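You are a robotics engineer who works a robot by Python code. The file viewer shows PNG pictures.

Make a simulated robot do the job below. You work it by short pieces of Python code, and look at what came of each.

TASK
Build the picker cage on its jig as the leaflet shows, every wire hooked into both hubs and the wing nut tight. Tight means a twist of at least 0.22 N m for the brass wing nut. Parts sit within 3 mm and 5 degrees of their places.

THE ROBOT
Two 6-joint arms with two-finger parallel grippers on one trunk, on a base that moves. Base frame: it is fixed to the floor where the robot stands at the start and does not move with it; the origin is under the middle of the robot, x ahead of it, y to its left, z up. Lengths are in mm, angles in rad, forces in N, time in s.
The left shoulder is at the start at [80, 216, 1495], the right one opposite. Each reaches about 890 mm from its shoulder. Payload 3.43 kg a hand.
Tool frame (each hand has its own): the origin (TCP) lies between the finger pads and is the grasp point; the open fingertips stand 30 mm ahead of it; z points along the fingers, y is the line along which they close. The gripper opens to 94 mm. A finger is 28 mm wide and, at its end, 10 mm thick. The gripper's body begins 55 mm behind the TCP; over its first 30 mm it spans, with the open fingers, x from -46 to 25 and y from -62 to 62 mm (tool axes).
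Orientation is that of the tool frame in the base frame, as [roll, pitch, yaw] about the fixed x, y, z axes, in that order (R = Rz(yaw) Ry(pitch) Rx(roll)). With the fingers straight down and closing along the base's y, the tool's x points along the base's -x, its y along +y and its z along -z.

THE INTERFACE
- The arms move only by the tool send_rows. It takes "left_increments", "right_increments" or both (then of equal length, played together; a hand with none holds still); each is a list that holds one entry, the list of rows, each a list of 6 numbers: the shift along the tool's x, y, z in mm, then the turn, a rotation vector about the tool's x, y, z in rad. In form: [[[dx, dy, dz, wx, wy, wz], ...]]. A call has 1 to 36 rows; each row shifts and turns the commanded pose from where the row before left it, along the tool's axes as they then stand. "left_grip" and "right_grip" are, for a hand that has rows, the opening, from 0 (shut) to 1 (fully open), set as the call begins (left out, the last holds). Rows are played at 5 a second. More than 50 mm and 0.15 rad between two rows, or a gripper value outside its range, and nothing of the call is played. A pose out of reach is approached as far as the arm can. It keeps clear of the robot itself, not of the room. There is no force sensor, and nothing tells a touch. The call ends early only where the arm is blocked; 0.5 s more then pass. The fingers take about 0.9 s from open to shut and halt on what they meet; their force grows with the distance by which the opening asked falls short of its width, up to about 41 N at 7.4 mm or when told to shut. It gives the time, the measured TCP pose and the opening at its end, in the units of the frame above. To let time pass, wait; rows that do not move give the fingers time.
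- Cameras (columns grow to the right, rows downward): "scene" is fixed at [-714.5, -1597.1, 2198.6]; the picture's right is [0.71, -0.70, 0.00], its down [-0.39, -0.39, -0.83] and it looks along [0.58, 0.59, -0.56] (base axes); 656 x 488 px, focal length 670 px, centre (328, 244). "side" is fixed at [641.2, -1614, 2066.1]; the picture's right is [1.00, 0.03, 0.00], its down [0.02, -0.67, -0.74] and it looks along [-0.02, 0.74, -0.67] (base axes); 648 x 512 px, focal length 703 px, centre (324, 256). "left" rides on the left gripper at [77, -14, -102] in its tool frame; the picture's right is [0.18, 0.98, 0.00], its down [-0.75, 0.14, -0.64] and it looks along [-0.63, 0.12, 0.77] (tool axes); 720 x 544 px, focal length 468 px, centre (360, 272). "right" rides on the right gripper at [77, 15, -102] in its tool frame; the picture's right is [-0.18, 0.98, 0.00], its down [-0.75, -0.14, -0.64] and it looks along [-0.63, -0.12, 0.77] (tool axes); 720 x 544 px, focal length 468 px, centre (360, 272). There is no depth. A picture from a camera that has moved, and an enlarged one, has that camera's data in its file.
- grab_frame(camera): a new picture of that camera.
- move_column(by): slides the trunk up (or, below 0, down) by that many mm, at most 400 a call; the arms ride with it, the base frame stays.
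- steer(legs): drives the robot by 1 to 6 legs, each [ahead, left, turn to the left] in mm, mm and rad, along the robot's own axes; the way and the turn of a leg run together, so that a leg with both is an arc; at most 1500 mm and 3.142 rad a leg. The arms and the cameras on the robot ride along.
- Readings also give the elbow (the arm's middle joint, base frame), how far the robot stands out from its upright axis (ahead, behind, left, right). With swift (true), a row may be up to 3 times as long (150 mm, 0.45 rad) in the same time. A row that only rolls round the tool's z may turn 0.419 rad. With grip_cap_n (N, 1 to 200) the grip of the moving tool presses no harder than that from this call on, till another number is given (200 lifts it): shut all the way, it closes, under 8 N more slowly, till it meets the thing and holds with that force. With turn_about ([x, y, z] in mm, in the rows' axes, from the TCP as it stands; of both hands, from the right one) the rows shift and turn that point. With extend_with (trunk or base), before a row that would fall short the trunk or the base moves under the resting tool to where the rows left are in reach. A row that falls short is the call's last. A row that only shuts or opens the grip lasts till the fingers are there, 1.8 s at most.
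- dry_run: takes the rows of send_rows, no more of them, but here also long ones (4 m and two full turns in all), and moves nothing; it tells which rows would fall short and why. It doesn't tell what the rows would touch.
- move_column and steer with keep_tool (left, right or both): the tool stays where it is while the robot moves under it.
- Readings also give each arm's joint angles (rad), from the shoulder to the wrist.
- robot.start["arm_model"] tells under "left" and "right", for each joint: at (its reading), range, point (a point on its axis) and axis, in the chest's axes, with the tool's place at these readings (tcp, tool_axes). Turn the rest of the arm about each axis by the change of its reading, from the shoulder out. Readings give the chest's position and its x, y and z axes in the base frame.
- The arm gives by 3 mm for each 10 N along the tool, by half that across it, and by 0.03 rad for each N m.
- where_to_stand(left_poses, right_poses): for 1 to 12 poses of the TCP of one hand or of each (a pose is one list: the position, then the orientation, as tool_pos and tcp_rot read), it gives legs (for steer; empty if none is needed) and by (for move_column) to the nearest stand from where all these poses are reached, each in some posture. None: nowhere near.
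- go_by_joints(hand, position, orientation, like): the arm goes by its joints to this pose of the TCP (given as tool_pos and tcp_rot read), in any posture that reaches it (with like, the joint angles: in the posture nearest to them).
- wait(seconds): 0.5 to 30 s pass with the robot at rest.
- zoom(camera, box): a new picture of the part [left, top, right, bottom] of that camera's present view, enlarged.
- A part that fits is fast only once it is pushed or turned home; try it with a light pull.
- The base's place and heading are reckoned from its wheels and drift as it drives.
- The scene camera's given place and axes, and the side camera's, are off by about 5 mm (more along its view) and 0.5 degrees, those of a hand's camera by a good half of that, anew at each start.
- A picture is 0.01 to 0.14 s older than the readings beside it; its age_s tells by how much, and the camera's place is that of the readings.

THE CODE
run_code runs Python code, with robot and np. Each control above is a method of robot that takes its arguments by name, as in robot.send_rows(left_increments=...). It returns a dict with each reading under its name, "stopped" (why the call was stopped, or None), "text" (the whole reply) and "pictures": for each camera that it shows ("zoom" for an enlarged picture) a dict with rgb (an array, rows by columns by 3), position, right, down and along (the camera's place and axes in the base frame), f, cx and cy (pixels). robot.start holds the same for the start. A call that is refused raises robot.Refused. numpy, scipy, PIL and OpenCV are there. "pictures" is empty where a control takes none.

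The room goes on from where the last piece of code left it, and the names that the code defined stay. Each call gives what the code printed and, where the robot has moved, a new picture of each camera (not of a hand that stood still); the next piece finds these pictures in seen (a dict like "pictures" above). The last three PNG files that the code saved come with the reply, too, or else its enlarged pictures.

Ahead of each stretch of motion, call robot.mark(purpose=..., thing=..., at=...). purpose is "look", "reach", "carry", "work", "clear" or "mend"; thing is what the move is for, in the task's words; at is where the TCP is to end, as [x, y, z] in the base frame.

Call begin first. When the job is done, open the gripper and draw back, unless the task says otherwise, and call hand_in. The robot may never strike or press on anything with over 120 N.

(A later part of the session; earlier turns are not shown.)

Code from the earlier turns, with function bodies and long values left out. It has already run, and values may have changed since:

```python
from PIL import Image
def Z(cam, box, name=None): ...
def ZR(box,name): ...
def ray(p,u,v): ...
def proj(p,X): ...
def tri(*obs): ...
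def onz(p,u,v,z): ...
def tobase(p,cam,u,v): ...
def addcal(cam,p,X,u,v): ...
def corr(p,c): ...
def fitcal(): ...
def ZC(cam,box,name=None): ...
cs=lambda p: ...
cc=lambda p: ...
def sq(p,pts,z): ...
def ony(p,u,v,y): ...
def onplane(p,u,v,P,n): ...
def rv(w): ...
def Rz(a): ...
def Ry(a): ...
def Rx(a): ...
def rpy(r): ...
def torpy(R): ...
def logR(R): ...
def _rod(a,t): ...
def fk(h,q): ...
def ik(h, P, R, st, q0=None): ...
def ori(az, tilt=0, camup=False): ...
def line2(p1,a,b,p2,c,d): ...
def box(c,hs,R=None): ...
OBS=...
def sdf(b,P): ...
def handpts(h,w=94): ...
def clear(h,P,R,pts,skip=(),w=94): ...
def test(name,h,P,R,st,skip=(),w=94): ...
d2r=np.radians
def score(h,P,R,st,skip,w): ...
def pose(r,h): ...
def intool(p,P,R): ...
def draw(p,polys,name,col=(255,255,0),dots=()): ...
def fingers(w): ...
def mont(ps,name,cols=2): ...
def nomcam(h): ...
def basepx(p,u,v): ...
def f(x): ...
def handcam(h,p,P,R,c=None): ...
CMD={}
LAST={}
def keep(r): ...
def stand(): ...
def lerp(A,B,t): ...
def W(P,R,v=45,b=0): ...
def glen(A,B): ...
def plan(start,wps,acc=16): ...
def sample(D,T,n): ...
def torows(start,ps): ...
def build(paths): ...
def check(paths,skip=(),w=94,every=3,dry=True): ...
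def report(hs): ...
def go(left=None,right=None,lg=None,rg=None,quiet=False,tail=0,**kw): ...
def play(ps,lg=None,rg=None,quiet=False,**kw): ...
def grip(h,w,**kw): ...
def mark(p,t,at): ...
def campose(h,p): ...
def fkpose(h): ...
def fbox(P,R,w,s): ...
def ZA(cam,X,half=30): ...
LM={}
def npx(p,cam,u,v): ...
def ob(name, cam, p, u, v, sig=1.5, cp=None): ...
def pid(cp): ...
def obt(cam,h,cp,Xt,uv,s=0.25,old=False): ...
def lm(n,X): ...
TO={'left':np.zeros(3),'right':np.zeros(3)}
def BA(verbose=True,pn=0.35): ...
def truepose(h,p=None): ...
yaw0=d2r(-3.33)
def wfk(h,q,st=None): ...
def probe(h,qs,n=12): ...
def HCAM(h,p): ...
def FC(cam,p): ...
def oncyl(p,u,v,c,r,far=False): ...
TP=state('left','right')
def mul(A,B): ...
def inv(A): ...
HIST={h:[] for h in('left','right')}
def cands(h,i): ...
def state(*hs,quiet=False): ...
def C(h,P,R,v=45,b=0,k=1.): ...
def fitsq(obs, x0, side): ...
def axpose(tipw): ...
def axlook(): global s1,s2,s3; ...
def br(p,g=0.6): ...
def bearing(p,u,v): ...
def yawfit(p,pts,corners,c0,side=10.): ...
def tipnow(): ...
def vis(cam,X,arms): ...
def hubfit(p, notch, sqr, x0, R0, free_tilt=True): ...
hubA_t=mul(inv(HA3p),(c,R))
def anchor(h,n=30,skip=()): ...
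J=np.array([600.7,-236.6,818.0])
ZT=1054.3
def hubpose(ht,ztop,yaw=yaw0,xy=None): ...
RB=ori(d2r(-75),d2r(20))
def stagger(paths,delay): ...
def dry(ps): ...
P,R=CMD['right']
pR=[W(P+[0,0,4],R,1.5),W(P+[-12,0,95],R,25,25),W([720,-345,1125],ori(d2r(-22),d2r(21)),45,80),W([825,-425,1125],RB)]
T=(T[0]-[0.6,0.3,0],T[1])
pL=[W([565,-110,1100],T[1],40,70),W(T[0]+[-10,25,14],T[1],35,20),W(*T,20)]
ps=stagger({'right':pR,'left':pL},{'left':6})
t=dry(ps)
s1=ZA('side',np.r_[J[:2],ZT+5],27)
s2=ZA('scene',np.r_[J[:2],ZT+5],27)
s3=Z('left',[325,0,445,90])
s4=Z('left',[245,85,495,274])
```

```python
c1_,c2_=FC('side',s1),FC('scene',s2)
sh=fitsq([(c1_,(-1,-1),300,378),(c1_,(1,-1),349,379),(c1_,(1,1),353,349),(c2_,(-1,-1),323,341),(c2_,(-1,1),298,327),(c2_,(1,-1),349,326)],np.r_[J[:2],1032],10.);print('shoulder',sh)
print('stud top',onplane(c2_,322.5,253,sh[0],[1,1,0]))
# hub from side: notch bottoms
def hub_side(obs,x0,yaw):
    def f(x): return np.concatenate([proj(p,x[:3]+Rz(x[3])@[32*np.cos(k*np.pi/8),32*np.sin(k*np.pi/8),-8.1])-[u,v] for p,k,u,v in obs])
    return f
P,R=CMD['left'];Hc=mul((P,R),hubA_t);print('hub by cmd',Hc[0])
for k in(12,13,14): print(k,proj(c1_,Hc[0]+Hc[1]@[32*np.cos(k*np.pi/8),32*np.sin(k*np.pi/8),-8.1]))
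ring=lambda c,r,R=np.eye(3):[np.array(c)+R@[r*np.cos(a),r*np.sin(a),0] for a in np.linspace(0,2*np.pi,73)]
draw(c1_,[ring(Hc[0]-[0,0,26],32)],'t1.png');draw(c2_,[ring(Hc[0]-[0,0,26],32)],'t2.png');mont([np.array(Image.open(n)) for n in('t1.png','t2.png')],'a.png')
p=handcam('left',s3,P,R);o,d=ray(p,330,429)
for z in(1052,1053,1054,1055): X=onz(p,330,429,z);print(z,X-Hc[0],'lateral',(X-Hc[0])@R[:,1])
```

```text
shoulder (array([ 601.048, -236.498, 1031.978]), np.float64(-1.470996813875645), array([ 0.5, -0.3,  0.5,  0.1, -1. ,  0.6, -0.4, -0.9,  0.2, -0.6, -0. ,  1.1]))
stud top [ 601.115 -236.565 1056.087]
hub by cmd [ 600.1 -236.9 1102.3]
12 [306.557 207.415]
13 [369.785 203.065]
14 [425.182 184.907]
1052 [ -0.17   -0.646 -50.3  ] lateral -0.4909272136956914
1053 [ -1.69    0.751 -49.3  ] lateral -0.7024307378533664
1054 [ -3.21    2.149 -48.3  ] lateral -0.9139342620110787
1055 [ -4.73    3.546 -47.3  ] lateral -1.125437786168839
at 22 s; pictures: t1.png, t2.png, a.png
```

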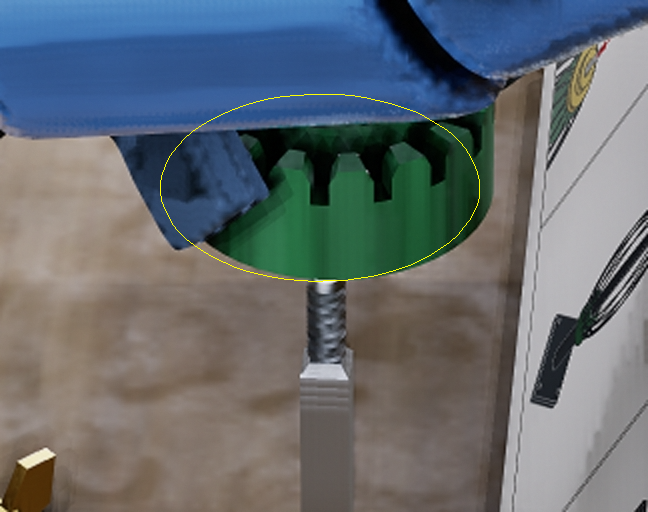

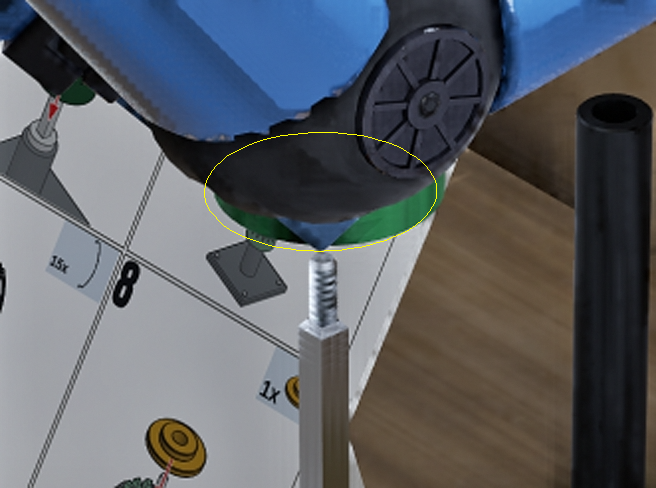

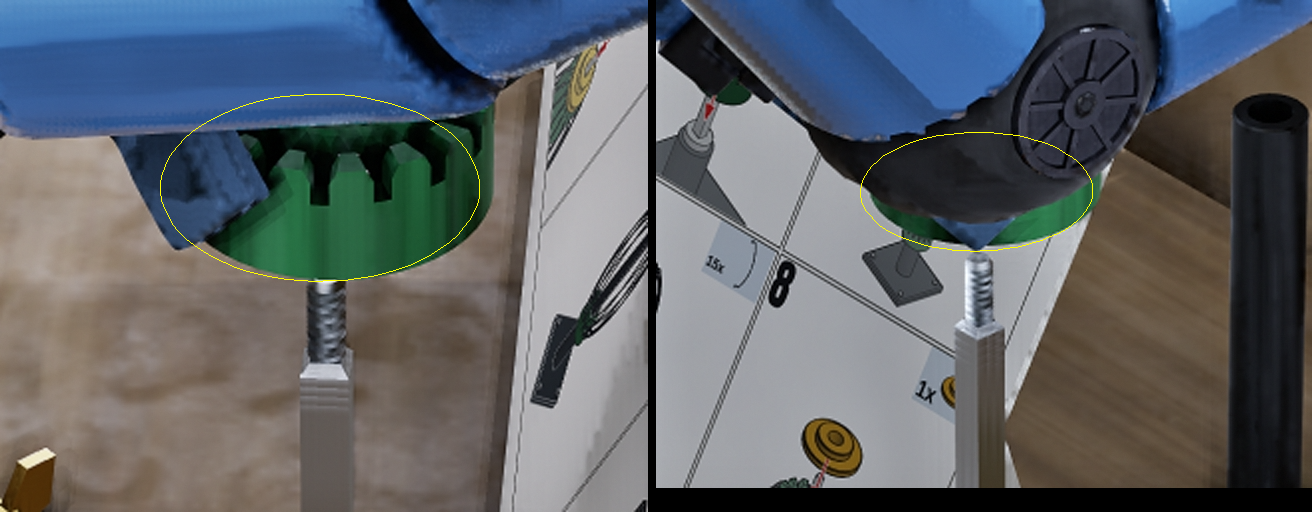

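```python
P,R=CMD['left'];P=P+[-1.9,1.15,0]
mark('carry','lower hub',hubpose(hubA_t,850.2)[0])
go(left=[W(P+[0,0,-14],R,8),W(P+[0,0,-38],R,7),W(P+[0,0,-52],R,3.5)]);state('left')
s1=ZA('side',np.r_[J[:2],ZT-15],27);s2=ZA('scene',np.r_[J[:2],ZT-15],27);s4=Z('left',[245,85,495,274]);s3=Z('left',[245,0,495,189]);mont([s1,s2,s3,s4],'a.png')
```

```text
left cmd [ 591.5 -228.  1057.1] meas-cmd [ 1.7  0.4 -0.8] fk-cmd [1.1 0.3 0.9] rot [-0.003 -0.    -0.002] w 63.5 q [-0.934, -0.117, 0.0, 2.004, -0.075, -1.047, 0.099] cz 1494.7 t 24.4
left true [ 593.77 -228.46 1056.91] true-cmd [ 2.32 -0.46 -0.19] [-0.002 -0.001  0.001]
at 24 s; pictures: scene, left, side, a.png
```

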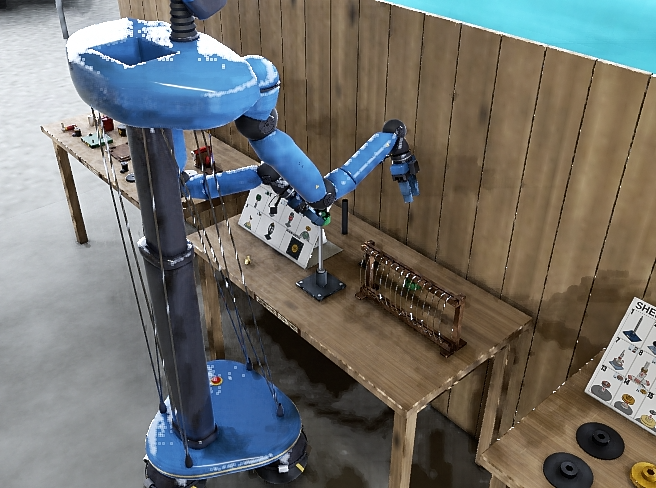

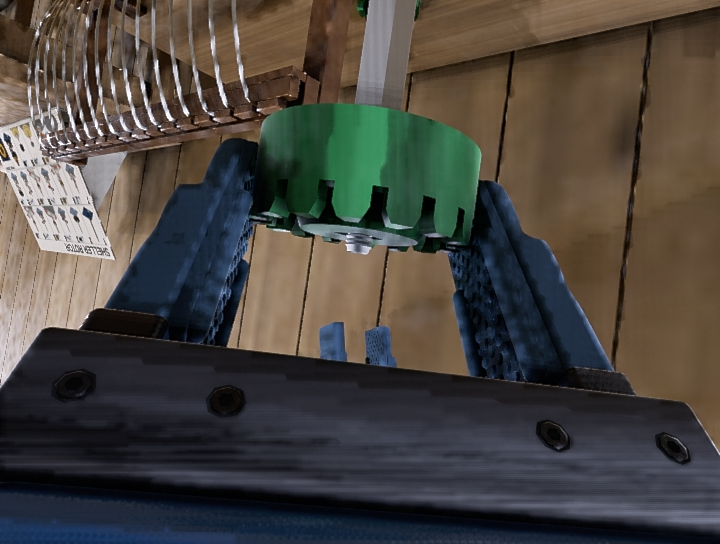

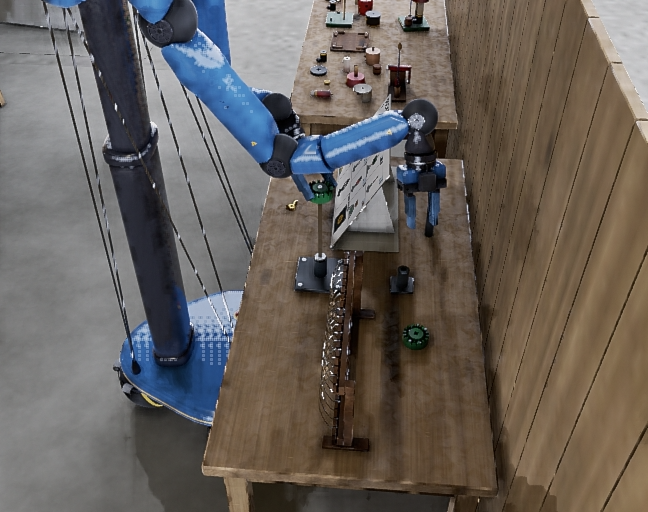

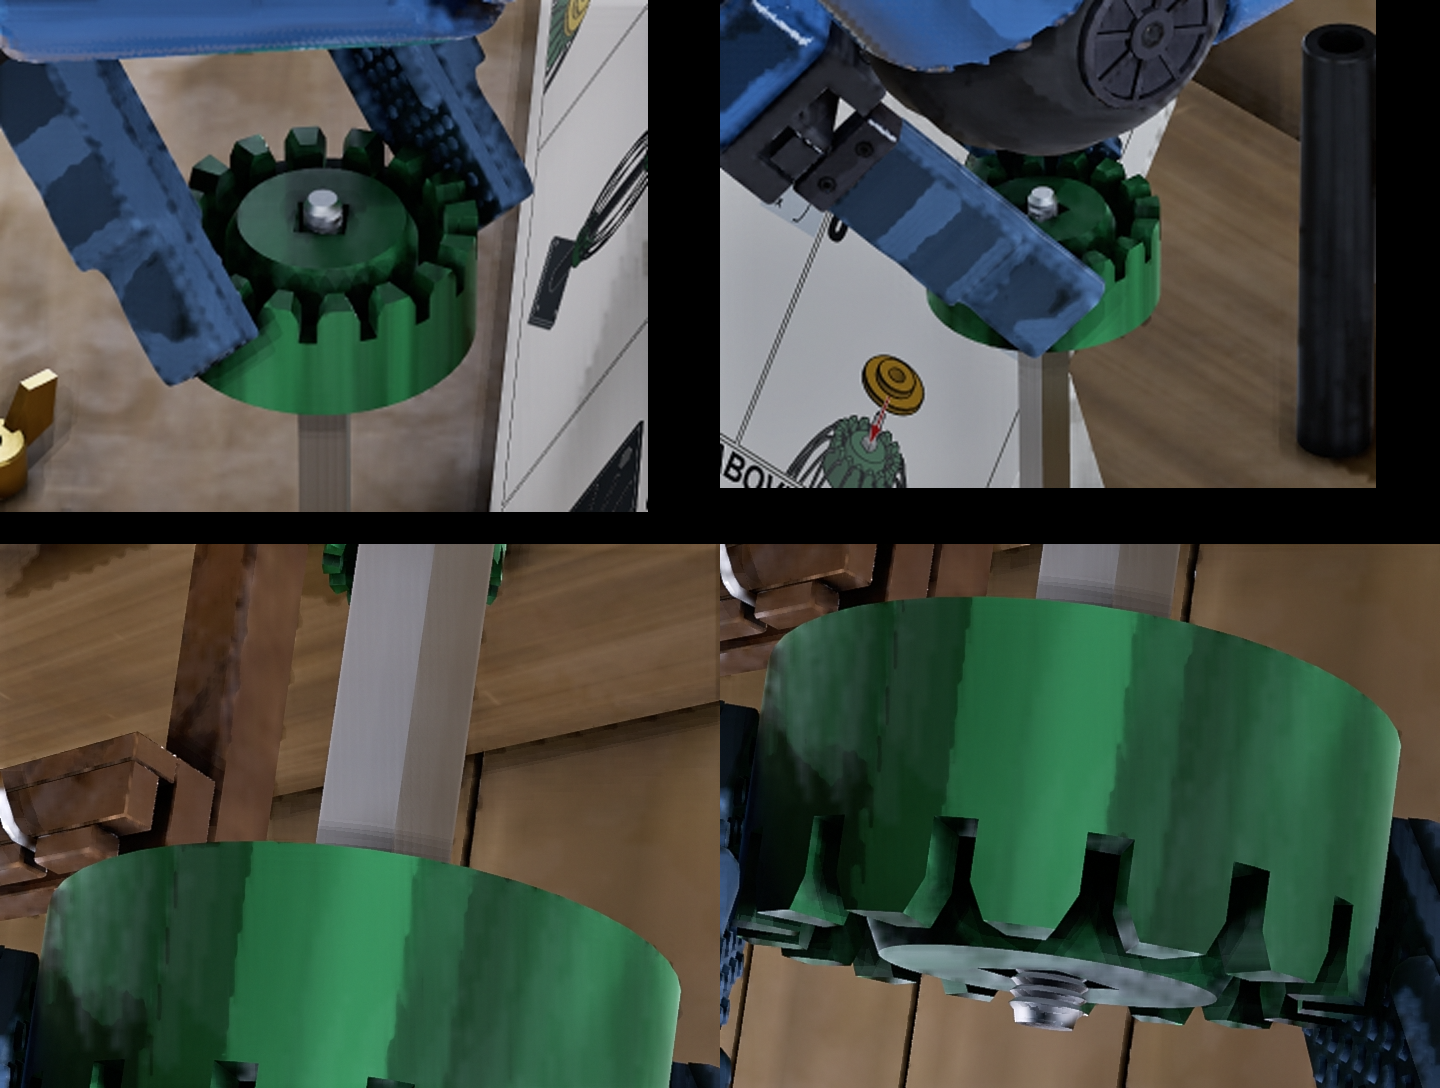

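```python
P,R=CMD['left'];pL=[W(P+[0.3,0,-25],R,8),W(P+[0.6,0,-188],R,18),W(P+[0.6,0,-202],R,4)]
check({'left':pL},skip=('cage','axle0'),every=5,w=64)
go(left=pL);state('left')
s1=ZA('side',np.r_[J[:2],840],27);s2=ZA('scene',np.r_[J[:2],840],27);s4=Z('left',[245,85,495,274]);s3=Z('left',[245,0,495,189]);mont([s1,s2,s3,s4],'a.png')
```

```text
rows 16
  left 0 [ 592. -228. 1049.] [-0.94 -0.12  0.    1.98 -0.08 -1.02  0.11] [('axle', 21), ('rack', 140)]
  left 5 [ 592. -228.  983.] [-0.94 -0.13  0.    1.78 -0.09 -0.82  0.13] [('axle', 16), ('rack', 119)]
  left 10 [ 592. -228.  893.] [-0.94 -0.09  0.    1.46 -0.13 -0.53  0.18] [('axle', 16), ('jig', 45)]
  left 15 [ 592. -228.  855.] [-0.94 -0.05  0.    1.28 -0.17 -0.4   0.22] [('jig', 8), ('axle', 16)]
left worst (8, 'jig', 15) margin 0.58 err 0.0 dq 0.08
every row is in reach
left cmd [ 592.1 -228.   855.1] meas-cmd [0.9 0.7 1.7] fk-cmd [0.8 1.7 2.2] rot [ 0.002 -0.002  0.   ] w 63.5 q [-0.934, -0.047, 0.0, 1.29, -0.175, -0.41, 0.22] cz 1494.7 t 28.0
left true [ 593.38 -228.53  857.08] true-cmd [ 1.33 -0.53  1.99] [ 0.002 -0.002 -0.   ]
at 28 s; pictures: scene, left, side, a.png
```

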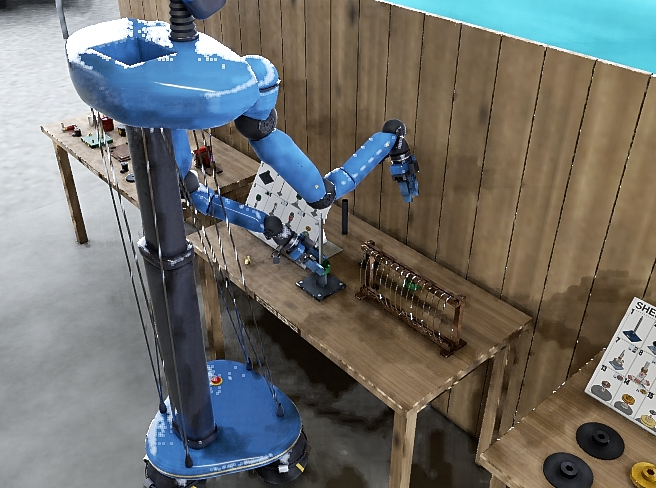

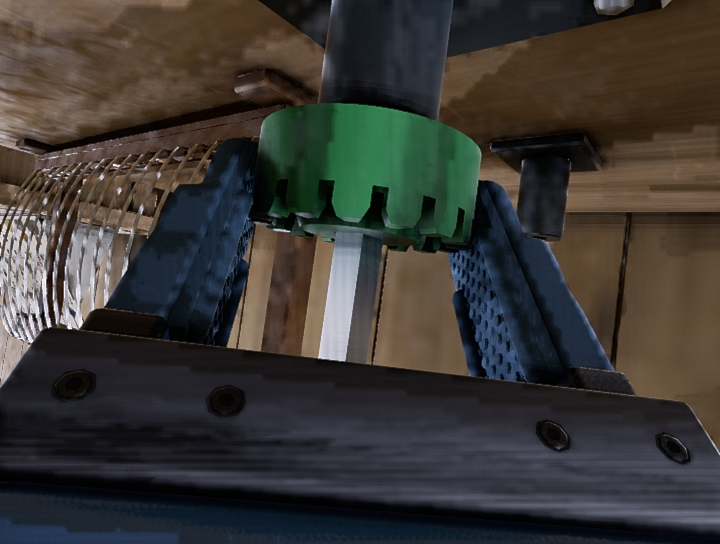

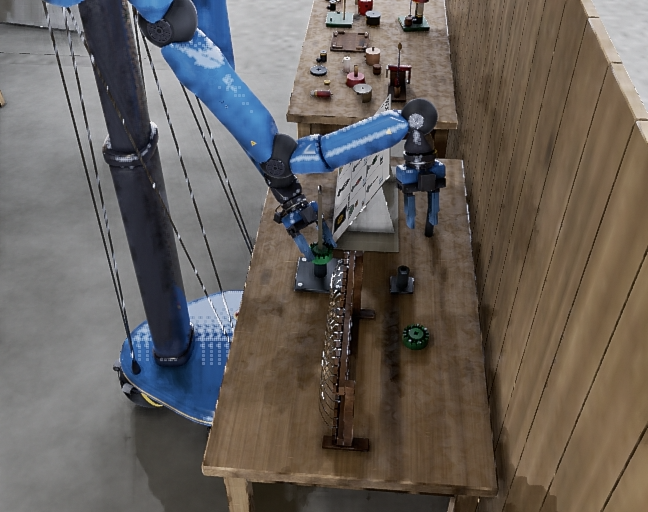

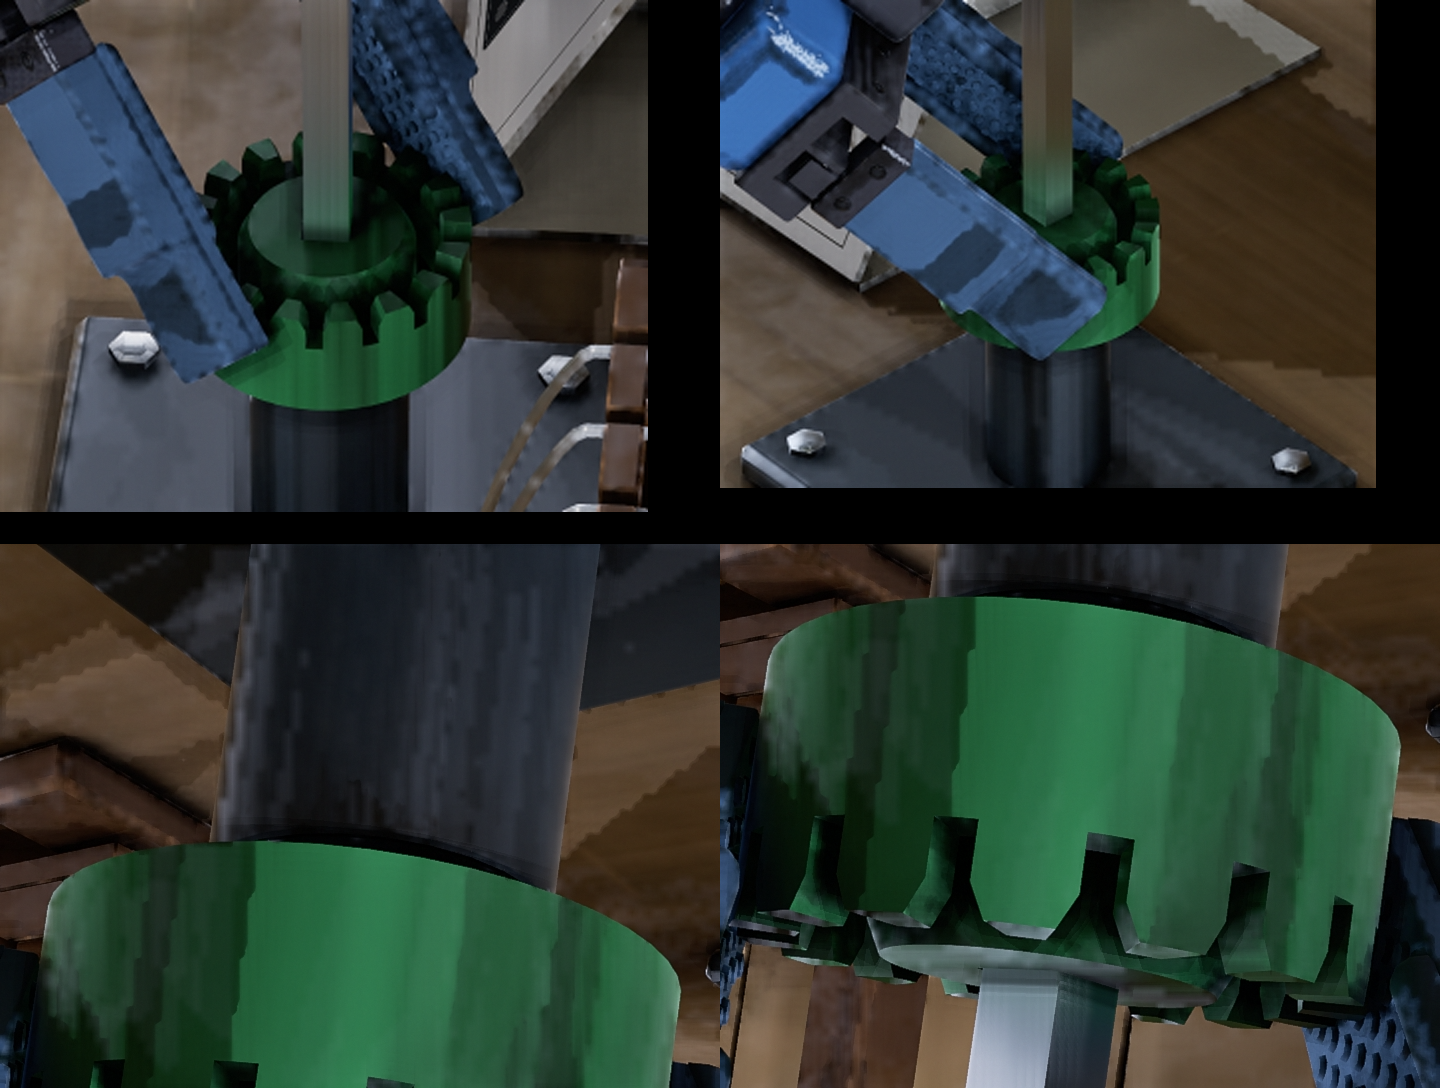

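```python
c1_,c2_=FC('side',s1),FC('scene',s2)
print('hub bottom',oncyl(c1_,329,410,np.r_[J[:2],0],32),oncyl(c2_,360,346,np.r_[J[:2],0],32),[oncyl(c1_,u,v,np.r_[J[:2],0],32) for u,v in((313.5,348),(370.5,344),(421,326))])
OBS['axle']=box([601,-236.6,936],[6,6,119]);OBS['jig']=box([601,-236.6,800],[32,32,51]);OBS.pop('axle0',None)
SPT=LM['sptop'].copy();HB=LM['hubB'].copy();print(SPT,HB)
sp_t=np.array([-6,0,3.5])
for cz in(1400,1385,1370):
    st=(228,-81,0,cz)
    for az in(-95,-85):
        R=ori(d2r(az),d2r(32));test('sp %d %d'%(cz,az),'left',SPT-R@sp_t,R,st,('cage','spacer'),50)
    for az,th in((-69,20),(-80,20),(-91.7,20),(-80,17)): test('hB %d %d %d'%(cz,az,th),'right',np.r_[HB[:2],786],ori(d2r(az),d2r(th)),st,('cage','table'),80)
st=(228,-81,0,1505)
R=ori(d2r(-52),d2r(32));test('sp hi','left',np.r_[J[:2],1055+150+12]-R@sp_t,R,st,('cage',),24)
for az,th in((41.7,20),(31,20),(19.2,20),(31,17)): test('hB hi %d %d'%(az,th),'right',np.r_[J[:2],1055+36+15],ori(d2r(az),d2r(th)),st,('cage',),64)
```

```text
hub bottom (np.float64(-88.3), np.float64(823.99)) (np.float64(-117.13), np.float64(824.67)) [(np.float64(-94.24), np.float64(842.19)), (np.float64(-71.76), np.float64(842.24)), (np.float64(-49.19), np.float64(842.17))]
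[909.698 -53.967 899.94 ] [ 840.092 -460.127  775.382]
sp 1400 -95 [-0.12  1.01  0.    0.15  0.59 -1.2  -1.76] err 16.7 mg 0.11 elbow [ 607.   99. 1196.] [('prop', 42), ('leaf', 51), ('wall', 97)]
sp 1400 -85 [-0.12  0.87  0.    0.43  0.58 -1.23 -1.54] err 0.0 mg 0.40 elbow [ 606.   98. 1194.] [('prop', 33), ('leaf', 44), ('wall', 99)]
hB 1400 -69 20 [ 0.19  0.58  0.    0.67 -0.34 -1.08  1.15] err 0.0 mg 0.63 elbow [ 532. -340. 1116.] [('rack', 11), ('wires', 29), ('holder', 42)]
hB 1400 -80 20 [ 0.18  0.66  0.    0.52 -0.37 -1.08  1.38] err 0.0 mg 0.48 elbow [ 554. -341. 1136.] [('rack', 22), ('holder', 40), ('wires', 44)]
hB 1400 -91 20 [ 0.17  0.73  0.    0.38 -0.39 -1.09  1.6 ] err 3.3 mg 0.34 elbow [ 597. -347. 1184.] [('holder', 41), ('rack', 49), ('wires', 74)]
hB 1400 -80 17 [ 0.2   0.67  0.    0.5  -0.31 -1.08  1.33] err 0.0 mg 0.47 elbow [ 557. -346. 1139.] [('rack', 26), ('wires', 46), ('holder', 47)]
sp 1385 -95 [-0.12  0.88  0.    0.48  0.56 -1.36 -1.65] err 6.5 mg 0.44 elbow [ 634.   96. 1227.] [('prop', 42), ('leaf', 62), ('wall', 97)]
sp 1385 -85 [-0.12  0.82  0.    0.58  0.57 -1.31 -1.48] err 0.0 mg 0.54 elbow [ 595.   99. 1165.] [('prop', 33), ('leaf', 35), ('wall', 99)]
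hB 1385 -69 20 [ 0.19  0.54  0.    0.78 -0.32 -1.15  1.12] err 0.0 mg 0.74 elbow [ 522. -338. 1094.] [('rack', 2), ('wires', 20), ('holder', 42)]
hB 1385 -80 20 [ 0.18  0.6   0.    0.66 -0.36 -1.17  1.34] err 0.0 mg 0.63 elbow [ 540. -339. 1108.] [('rack', 11), ('wires', 31), ('holder', 40)]
hB 1385 -91 20 [ 0.17  0.7   0.    0.48 -0.38 -1.16  1.58] err 0.0 mg 0.45 elbow [ 566. -342. 1133.] [('rack', 27), ('holder', 41), ('wires', 48)]
hB 1385 -80 17 [ 0.2   0.62  0.    0.65 -0.3  -1.18  1.3 ] err 0.0 mg 0.62 elbow [ 543. -344. 1111.] [('rack', 15), ('wires', 32), ('holder', 47)]
sp 1370 -95 [-0.12  1.02  0.    0.22  0.59 -1.27 -1.73] err 0.0 mg 0.18 elbow [ 634.   96. 1212.] [('prop', 42), ('leaf', 57), ('wall', 97)]
sp 1370 -85 [-0.12  0.79  0.    0.68  0.56 -1.37 -1.44] err 0.0 mg 0.63 elbow [ 590.  100. 1142.] [('leaf', 28), ('prop', 33), ('wall', 99)]
hB 1370 -69 20 [ 0.19  0.52  0.    0.87 -0.32 -1.21  1.1 ] err 0.0 mg 0.80 elbow [ 515. -337. 1074.] [('rack', -6), ('wires', 12), ('holder', 42)]
hB 1370 -80 20 [ 0.18  0.57  0.    0.77 -0.35 -1.24  1.31] err 0.0 mg 0.74 elbow [ 532. -337. 1086.] [('rack', 2), ('wires', 21), ('holder', 40)]
hB 1370 -91 20 [ 0.17  0.65  0.    0.63 -0.36 -1.25  1.54] err 0.0 mg 0.60 elbow [ 553. -339. 1104.] [('rack', 13), ('wires', 34), ('holder', 41)]
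hB 1370 -80 17 [ 0.2   0.59  0.    0.76 -0.29 -1.25  1.28] err 0.0 mg 0.73 elbow [ 534. -342. 1089.] [('rack', 6), ('wires', 21), ('holder', 47)]
sp hi [-0.9   0.27  0.    2.2   0.   -1.91 -0.  ] err 0.0 mg 0.10 elbow [ 389.   32. 1165.] [('axle', 129), ('leaf', 246), ('rack', 261)]
hB hi 41 20 [-0.06 -0.21  0.    2.4   0.23 -1.91 -0.57] err 0.0 mg 0.10 elbow [ 270. -299. 1143.] [('axle', 30), ('rack', 150), ('wires', 165)]
hB hi 31 20 [-0.1  -0.23  0.    2.42  0.15 -1.87 -0.37] err 0.0 mg 0.14 elbow [ 262. -301. 1144.] [('axle', 30), ('rack', 149), ('wires', 162)]
hB hi 19 20 [-0.16 -0.24  0.    2.43  0.06 -1.85 -0.15] err 0.0 mg 0.14 elbow [ 258. -305. 1144.] [('axle', 30), ('rack', 149), ('wires', 161)]
hB hi 31 17 [-0.12 -0.19  0.    2.4   0.13 -1.93 -0.36] err 0.0 mg 0.07 elbow [ 274. -300. 1143.] [('axle', 30), ('rack', 149), ('wires', 162)]
at 28 s; pictures: none, as the robot has not moved
```

```python
RS=ori(d2r(-85),d2r(32));GS=SPT-RS@sp_t
RB=ori(d2r(-80),d2r(19));GB=np.r_[HB[:2],788.]
DZ=97
P,R=CMD['left']
pL=[W(P+[0,0,2],R,0.8),W(P-65*R[:,2]+[0,0,5],R,20,25),W([600,-70,1060],ori(d2r(-55),d2r(40)),45,70),W([760,-40,1135],ori(d2r(-70),d2r(34)),45,80),W(GS-65*RS[:,2]+[0,0,DZ+12],RS)]
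pR=[W(GB-75*RB[:,2]+[0,0,DZ],RB,15)]
check({'left':pL,'right':pR},skip=('cage',),every=2,w={'left':90,'right':84})
```

```text
rows 19
  left 0 [ 592. -228.  856.] [-0.94 -0.04  0.    1.28 -0.17 -0.41  0.22] [('jig', 1), ('axle', 14)]
  left 2 [ 590. -226.  860.] [-0.94 -0.06  0.    1.31 -0.17 -0.42  0.22] [('jig', -1), ('axle', 17)]
  left 4 [ 572. -205.  886.] [-0.95 -0.16  0.    1.5  -0.16 -0.51  0.21] [('jig', 20), ('axle', 37)]
  left 6 [ 569. -164.  939.] [-0.84 -0.28  0.    1.79  0.03 -0.7  -0.04] [('axle', 42), ('jig', 63)]
  left 8 [ 587. -110. 1008.] [-0.61 -0.33  0.    2.07  0.24 -1.04 -0.36] [('axle', 71), ('leaf', 98)]
  left 10 [ 632.  -67. 1071.] [-0.35 -0.19  0.    2.19  0.4  -1.44 -0.59] [('leaf', 92), ('axle', 109)]
  left 12 [ 710.  -49. 1110.] [-0.21  0.1   0.    2.04  0.49 -1.7  -0.75] [('leaf', 62), ('prop', 148)]
  left 14 [ 797.  -33. 1113.] [-0.13  0.36  0.    1.69  0.54 -1.76 -0.97] [('leaf', 67), ('prop', 150)]
  left 16 [ 875.  -19. 1079.] [-0.08  0.6   0.    1.2   0.55 -1.64 -1.26] [('leaf', 47), ('prop', 116)]
  left 18 [ 906.  -13. 1064.] [-0.07  0.74  0.    0.91  0.55 -1.55 -1.4 ] [('leaf', 66), ('wall', 95)]
left worst (-1, 'jig', 2) margin 0.25 err 0.0 dq 0.26
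  right 0 [ 825. -425. 1119.] [ 0.12  0.5   0.    1.56 -0.34 -1.91  1.05] [('axle', 125), ('rack', 144)]
  right 2 [ 827. -427. 1101.] [ 0.13  0.49  0.    1.52 -0.34 -1.86  1.07] [('axle', 124), ('rack', 129)]
  right 4 [ 828. -428. 1082.] [ 0.13  0.48  0.    1.48 -0.33 -1.81  1.1 ] [('rack', 116), ('axle', 119)]
  right 6 [ 829. -429. 1064.] [ 0.13  0.47  0.    1.43 -0.33 -1.76  1.12] [('rack', 104), ('axle', 115)]
  right 8 [ 830. -430. 1045.] [ 0.13  0.47  0.    1.37 -0.32 -1.71  1.15] [('rack', 95), ('axle', 111)]
  right 10 [ 831. -431. 1026.] [ 0.13  0.47  0.    1.32 -0.32 -1.66  1.17] [('rack', 88), ('axle', 106)]
  right 12 [ 833. -433. 1008.] [ 0.14  0.47  0.    1.25 -0.32 -1.61  1.2 ] [('rack', 85), ('axle', 102)]
  right 14 [ 834. -434.  989.] [ 0.14  0.48  0.    1.19 -0.32 -1.55  1.23] [('rack', 81), ('axle', 98)]
  right 16 [ 835. -435.  970.] [ 0.14  0.49  0.    1.11 -0.32 -1.49  1.25] [('rack', 81), ('axle', 96)]
  right 18 [ 836. -436.  956.] [ 0.14  0.5   0.    1.05 -0.32 -1.44  1.28] [('rack', 80), ('axle', 94)]
right worst (80, 'rack', 15) margin 0.10 err 0.0 dq 0.04
every row is in reach
at 28 s; pictures: scene, side
```

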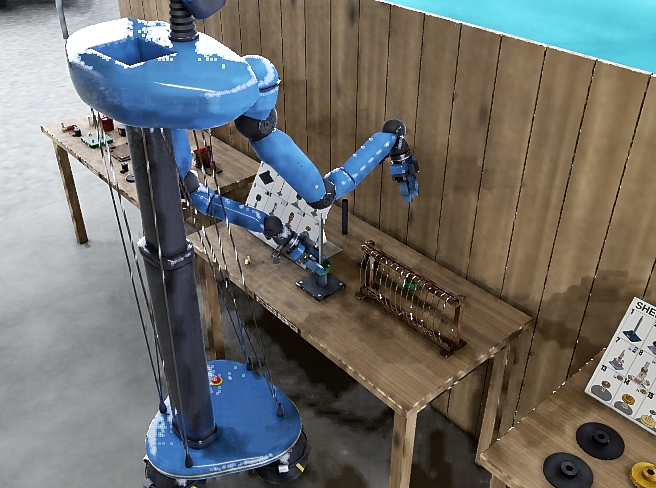

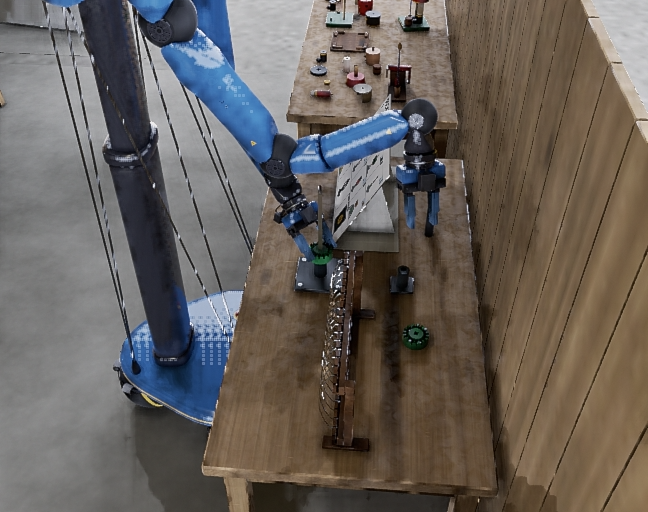

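```python
pL[3]=W([790,-40,1145],ori(d2r(-70),d2r(34)),45,80)
mark('reach','spacer and upper hub',GS)
go(left=pL,right=pR,lg=84,rg=84);state('left','right')
z0=LAST['chest position'][2]
s1=ZA('side',np.r_[J[:2],840],22);s2=ZA('scene',np.r_[J[:2],840],22);mont([s1,s2],'a.png');HAs=(s1,s2)
def column(by,**kw):
    r=keep(robot.move_column(by=by,**kw));print(r['stopped'],r['chest position'],r['trunk travel left (down, up)'])
    for h in CMD:
        if kw.get('keep_tool') not in(h,'both'): CMD[h]=(CMD[h][0]+[0,0,by],CMD[h][1])
    report(CMD)
print(LAST['trunk travel left (down, up)'])
column(-DZ);state('left','right');
```

```text
left cmd [ 906.1  -12.7 1063.9] meas-cmd [ 1.  -0.5 -1.7] fk-cmd [1.4 0.6 0.2] rot [-0.004  0.005  0.   ] w 84.6 q [-0.063, 0.742, 0.0, 0.895, 0.557, -1.55, -1.403] cz 1495.1 t 32.5
right cmd [ 835.9 -436.1  955.9] meas-cmd [0.5 1.8 0.8] fk-cmd [0.3 1.1 2.4] rot [0.004 0.    0.005] w 84.3 q [0.14, 0.496, 0.0, 1.059, -0.314, -1.454, 1.272] cz 1495.1 t 32.5
left true [ 909.04  -12.21 1063.2 ] true-cmd [ 2.94  0.53 -0.65] [-0.004  0.005  0.001]
right true [ 837.37 -435.71  957.07] true-cmd [1.52 0.37 1.16] [0.003 0.001 0.003]
[-826.0, 14.0]
None [227.0, -80.5, 1398.0] [-729.0, 111.0]
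left cmd [906.1 -12.7 966.9] meas-cmd [ 2.1 -1.3 -1.7] fk-cmd [ 0.2 -0.3  0.1] rot [-0.004  0.004  0.004] w 84.6 q [-0.065, 0.74, 0.0, 0.899, 0.555, -1.548, -1.401] cz 1398.0 t 34.2
right cmd [ 835.9 -436.1  858.9] meas-cmd [-0.3 -0.9  1.1] fk-cmd [-1.7  1.1  1.8] rot [0.004 0.    0.005] w 84.3 q [0.141, 0.494, 0.0, 1.061, -0.312, -1.454, 1.271] cz 1398.0 t 34.2
left true [907.15 -13.6  965.17] true-cmd [ 1.06 -0.86 -1.68] [-0.003  0.004  0.003]
right true [ 835.89 -437.04  859.26] true-cmd [ 0.04 -0.96  0.34] [0.004 0.002 0.001]
at 34 s; pictures: scene, right, left, side, a.png
```

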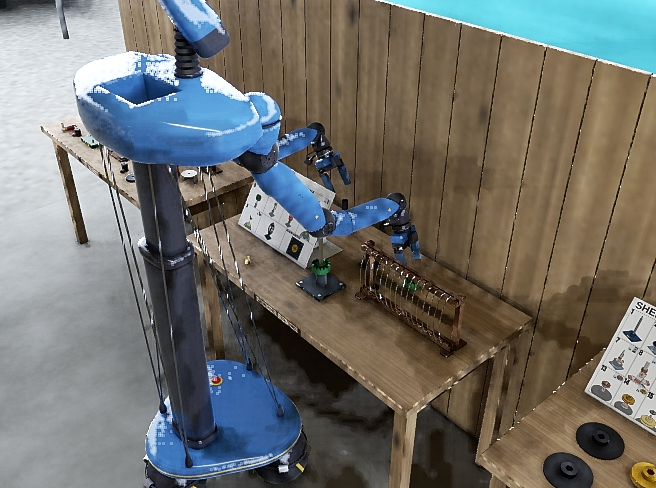

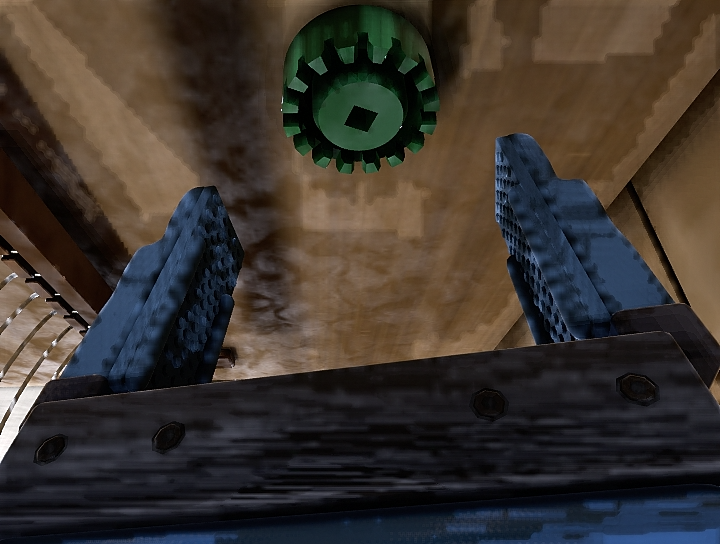

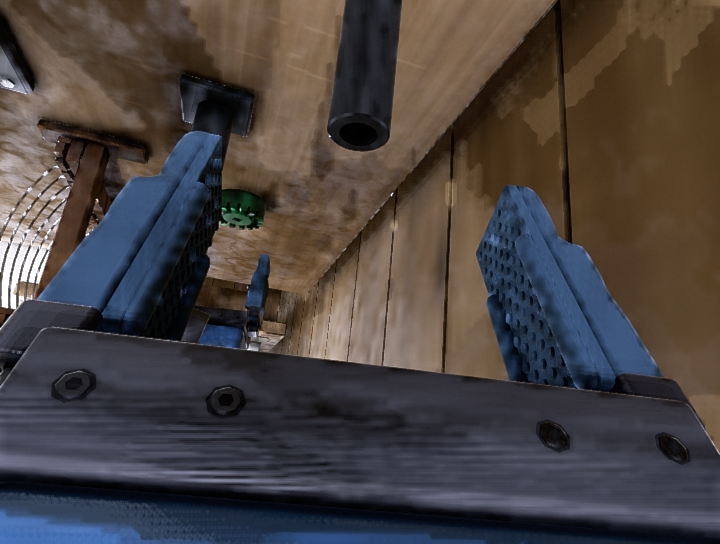

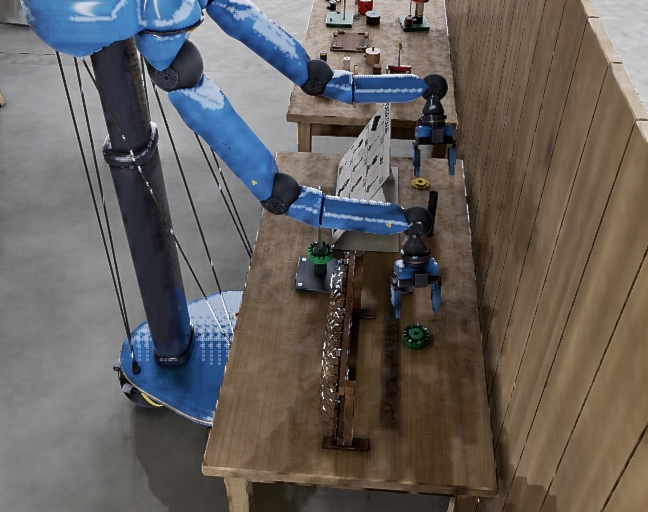

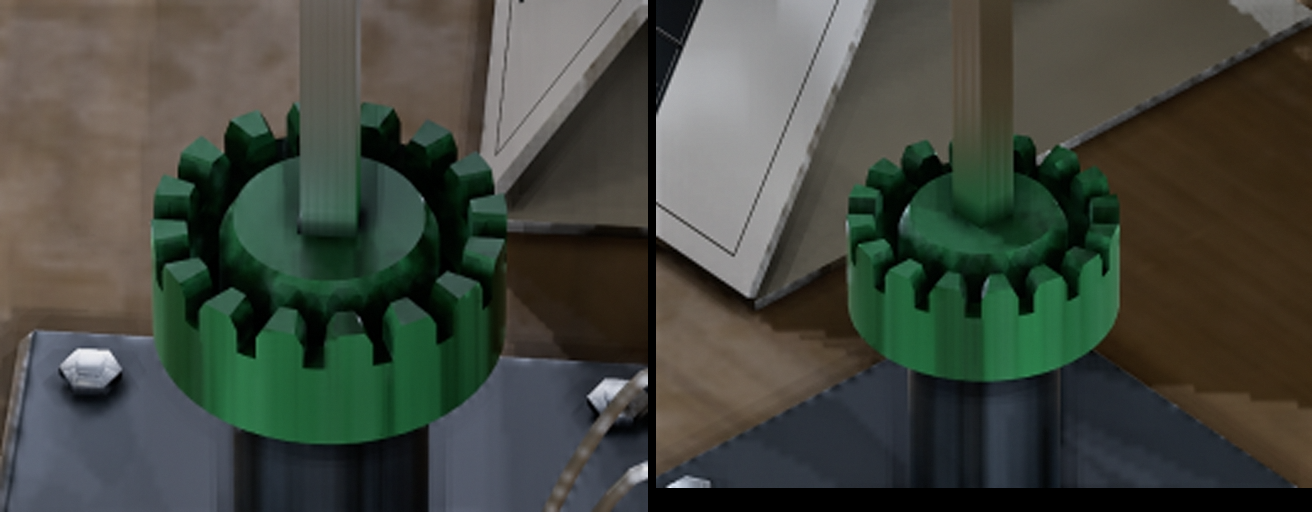

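```python
HB3=Z('right',[250,0,486,178],'a.png');SP1=Z('left',[300,75,420,166],'b.png')
c1_,c2_=FC('side',HAs[0]),FC('scene',HAs[1])
print([oncyl(c1_,u,v,np.r_[J[:2],0],32) for u,v in((246,356),(313,367),(382,362),(445,339))],[oncyl(c2_,u-656,v,np.r_[J[:2],0],32) for u,v in((921,309),(974,317),(1026,314),(1074,298))])
```

```text
[(np.float64(-115.97), np.float64(842.23)), (np.float64(-93.64), np.float64(842.7)), (np.float64(-71.48), np.float64(842.69)), (np.float64(-48.45), np.float64(842.63))] [(np.float64(-160.58), np.float64(842.66)), (np.float64(-137.62), np.float64(842.65)), (np.float64(-115.67), np.float64(842.25)), (np.float64(-92.29), np.float64(842.02))]
at 34 s; pictures: a.png, b.png
```

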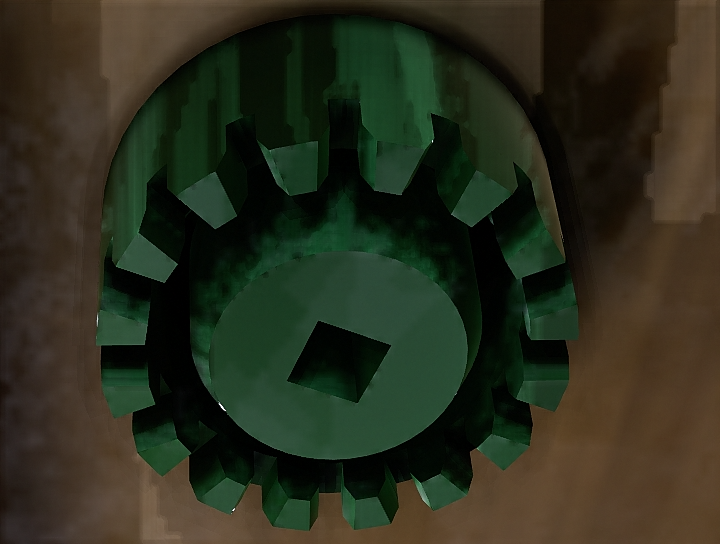

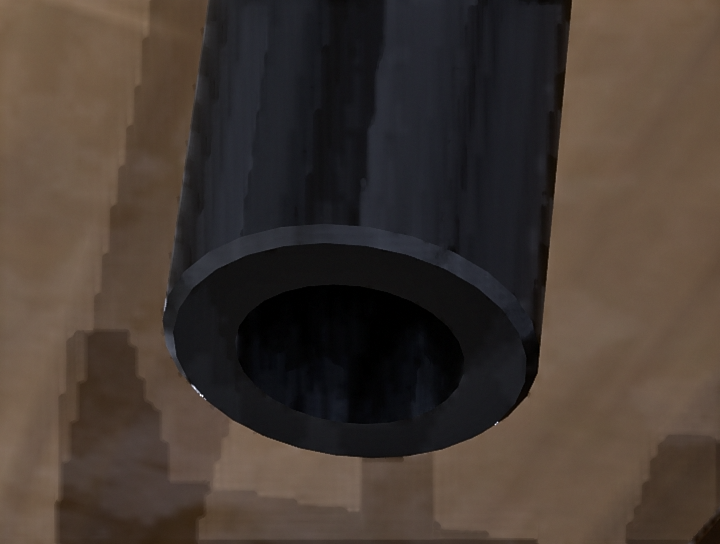

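```python
def est(h):
    P,R=CMD[h];st=stand();Pf=fkpose(h)[0];Pr,Rr=pose(LAST,h);Pc,Rc=TP[h]
    return (Pf+Pr+Pc)/3,rv((logR(Rr@R.T)+logR(Rc@R.T))/2)@R
eR,eL=est('right'),est('left');print(eR[0]-CMD['right'][0],eL[0]-CMD['left'][0])
p=handcam('right',HB3,*eR);cB=sq(p,[(318,320),(391,346),(358,403),(287,381)],776.);print(cB)
p2=handcam('left',SP1,*eL);cS=onz(p2,351,354,900.);print(cS,np.linalg.norm(onz(p2,175,335,900)-onz(p2,525,365,900)))
p=handcam('right',HB3,*eR)
for uv in[(217,171),(177,195),(214,228),(237,217),(272,149),(317,141),(316,191),(290,196)]:
    print(uv,[np.linalg.norm(onz(p,*uv,z)[:2]-cB[0][:2]).round(1) for z in(776,778,779)],np.degrees(np.arctan2(*(onz(p,*uv,778)-cB[0])[1::-1])).round(1))
dR=eR[0]-CMD['right'][0];dL=eL[0]-CMD['left'][0]
GB=np.r_[cB[0][:2],788.]-dR;GS=cS-RS@sp_t-dL
pL=[W(GS-15*RS[:,2],RS,18,10),W(GS,RS,10)];pR=[W(GB,RB,16)]
check({'left':pL,'right':pR},skip=('cage','spacer','table'),every=2,w={'left':50,'right':80})
```

```text
[-0.636 -0.274  1.067] [ 1.108 -0.798 -1.091]
(array([ 841.019, -460.149,  776.   ]), np.float64(-24.147739817622092), np.float64(10.691219783370151))
[909.465 -52.618 900.   ] 23.240350863412278
(217, 171) [np.float64(32.3), np.float64(33.4), np.float64(34.0)] 115.6
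(177, 195) [np.float64(32.4), np.float64(33.4), np.float64(33.9)] 125.3
(214, 228) [np.float64(26.2), np.float64(27.4), np.float64(28.0)] 123.9
(237, 217) [np.float64(25.9), np.float64(27.1), np.float64(27.7)] 117.3
(272, 149) [np.float64(32.4), np.float64(33.7), np.float64(34.3)] 103.7
(317, 141) [np.float64(32.3), np.float64(33.6), np.float64(34.3)] 94.8
(316, 191) [np.float64(26.0), np.float64(27.4), np.float64(28.0)] 96.2
(290, 196) [np.float64(26.0), np.float64(27.3), np.float64(28.0)] 102.8
rows 6
  left 0 [906. -17. 958.] [-0.07  0.74  0.    0.87  0.55 -1.52 -1.41] [('prop', 49), ('leaf', 57)]
  left 2 [907. -29. 930.] [-0.09  0.77  0.    0.73  0.56 -1.41 -1.45] [('prop', 45), ('leaf', 54)]
  left 4 [907. -41. 907.] [-0.11  0.82  0.    0.56  0.57 -1.3  -1.5 ] [('prop', 32), ('leaf', 43)]
  left 5 [908. -45. 901.] [-0.12  0.84  0.    0.49  0.58 -1.26 -1.52] [('prop', 31), ('leaf', 42)]
left worst (31, 'prop', 5) margin 0.46 err 0.0 dq 0.09
  right 0 [ 837. -439.  850.] [ 0.15  0.51  0.    1.   -0.32 -1.41  1.28] [('rack', 47), ('axle', 52)]
  right 2 [ 839. -448.  822.] [ 0.16  0.55  0.    0.84 -0.33 -1.29  1.31] [('rack', 33), ('wires', 51)]
  right 4 [ 841. -457.  795.] [ 0.18  0.63  0.    0.61 -0.34 -1.14  1.34] [('rack', 25), ('wires', 45)]
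  right 5 [ 842. -460.  787.] [ 0.18  0.67  0.    0.51 -0.35 -1.08  1.36] [('rack', 25), ('holder', 43)]
right worst (25, 'rack', 4) margin 0.47 err 0.0 dq 0.13
every row is in reach
at 34 s; pictures: scene, side
```

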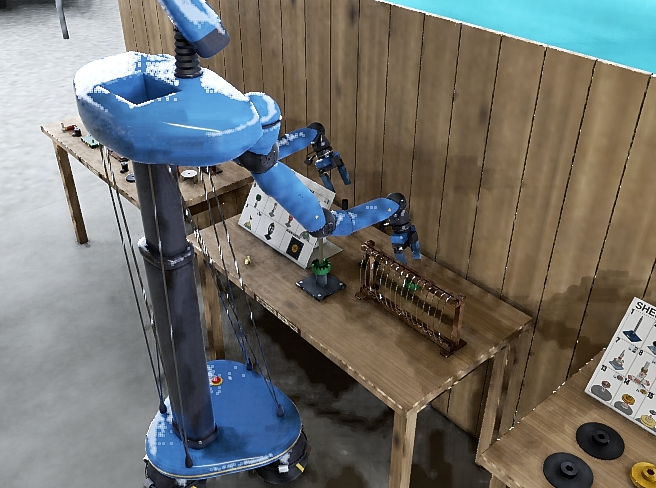

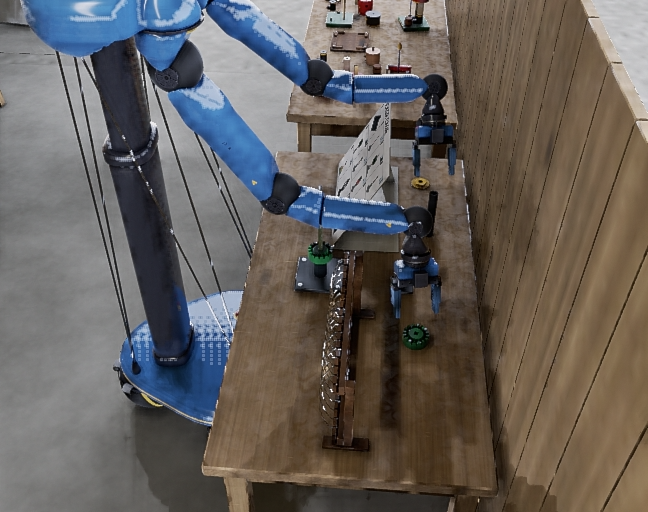

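```python
mark('reach','spacer and upper hub',GS)
go(left=pL,right=pR,lg=44);state('left','right')
play({h:[CMD[h]] for h in CMD},lg=0,rg=0);state('left','right')
HB4=Z('right',[230,110,490,306]);SP2=Z('left',[290,190,430,296]);mont([HB4,SP2],'a.png');HB4p=est('right');SP2p=est('left')
```

```text
left cmd [907.8 -44.9 900.9] meas-cmd [ 0.5 -0.3 -1.7] fk-cmd [ 0.6  0.6 -0.2] rot [-0.004  0.005  0.002] w 44.7 q [-0.117, 0.848, 0.0, 0.48, 0.581, -1.258, -1.525] cz 1398.0 t 35.9
right cmd [ 841.7 -459.9  786.9] meas-cmd [-0.9  0.6  0.2] fk-cmd [-1.9  1.2  1.5] rot [0.004 0.001 0.004] w 84.3 q [0.183, 0.642, 0.0, 0.564, -0.344, -1.11, 1.347] cz 1398.0 t 35.9
left true [910.63 -45.08 900.67] true-cmd [ 2.88 -0.18 -0.21] [-0.004  0.003  0.001]
right true [ 841.65 -460.85  786.71] true-cmd [-0.   -0.98 -0.22] [0.004 0.001 0.005]
left cmd [907.8 -44.9 900.9] meas-cmd [ 1.  -0.2 -1.4] fk-cmd [ 1.2  0.6 -0. ] rot [-0.004  0.005  0.002] w 23.6 q [-0.117, 0.853, 0.0, 0.471, 0.581, -1.255, -1.527] cz 1398.0 t 37.2
right cmd [ 841.7 -459.9  786.9] meas-cmd [-0.1  1.   1.1] fk-cmd [-0.6  0.9  1.4] rot [0.004 0.001 0.004] w 64.2 q [0.183, 0.653, 0.0, 0.543, -0.346, -1.101, 1.351] cz 1398.0 t 37.2
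left true [911.13 -44.96 900.92] true-cmd [ 3.38 -0.06  0.04] [-0.003  0.004  0.001]
right true [ 842.6 -461.   787.1] true-cmd [ 0.95 -1.12  0.17] [0.005 0.003 0.003]
at 37 s; pictures: scene, right, left, side, a.png
```

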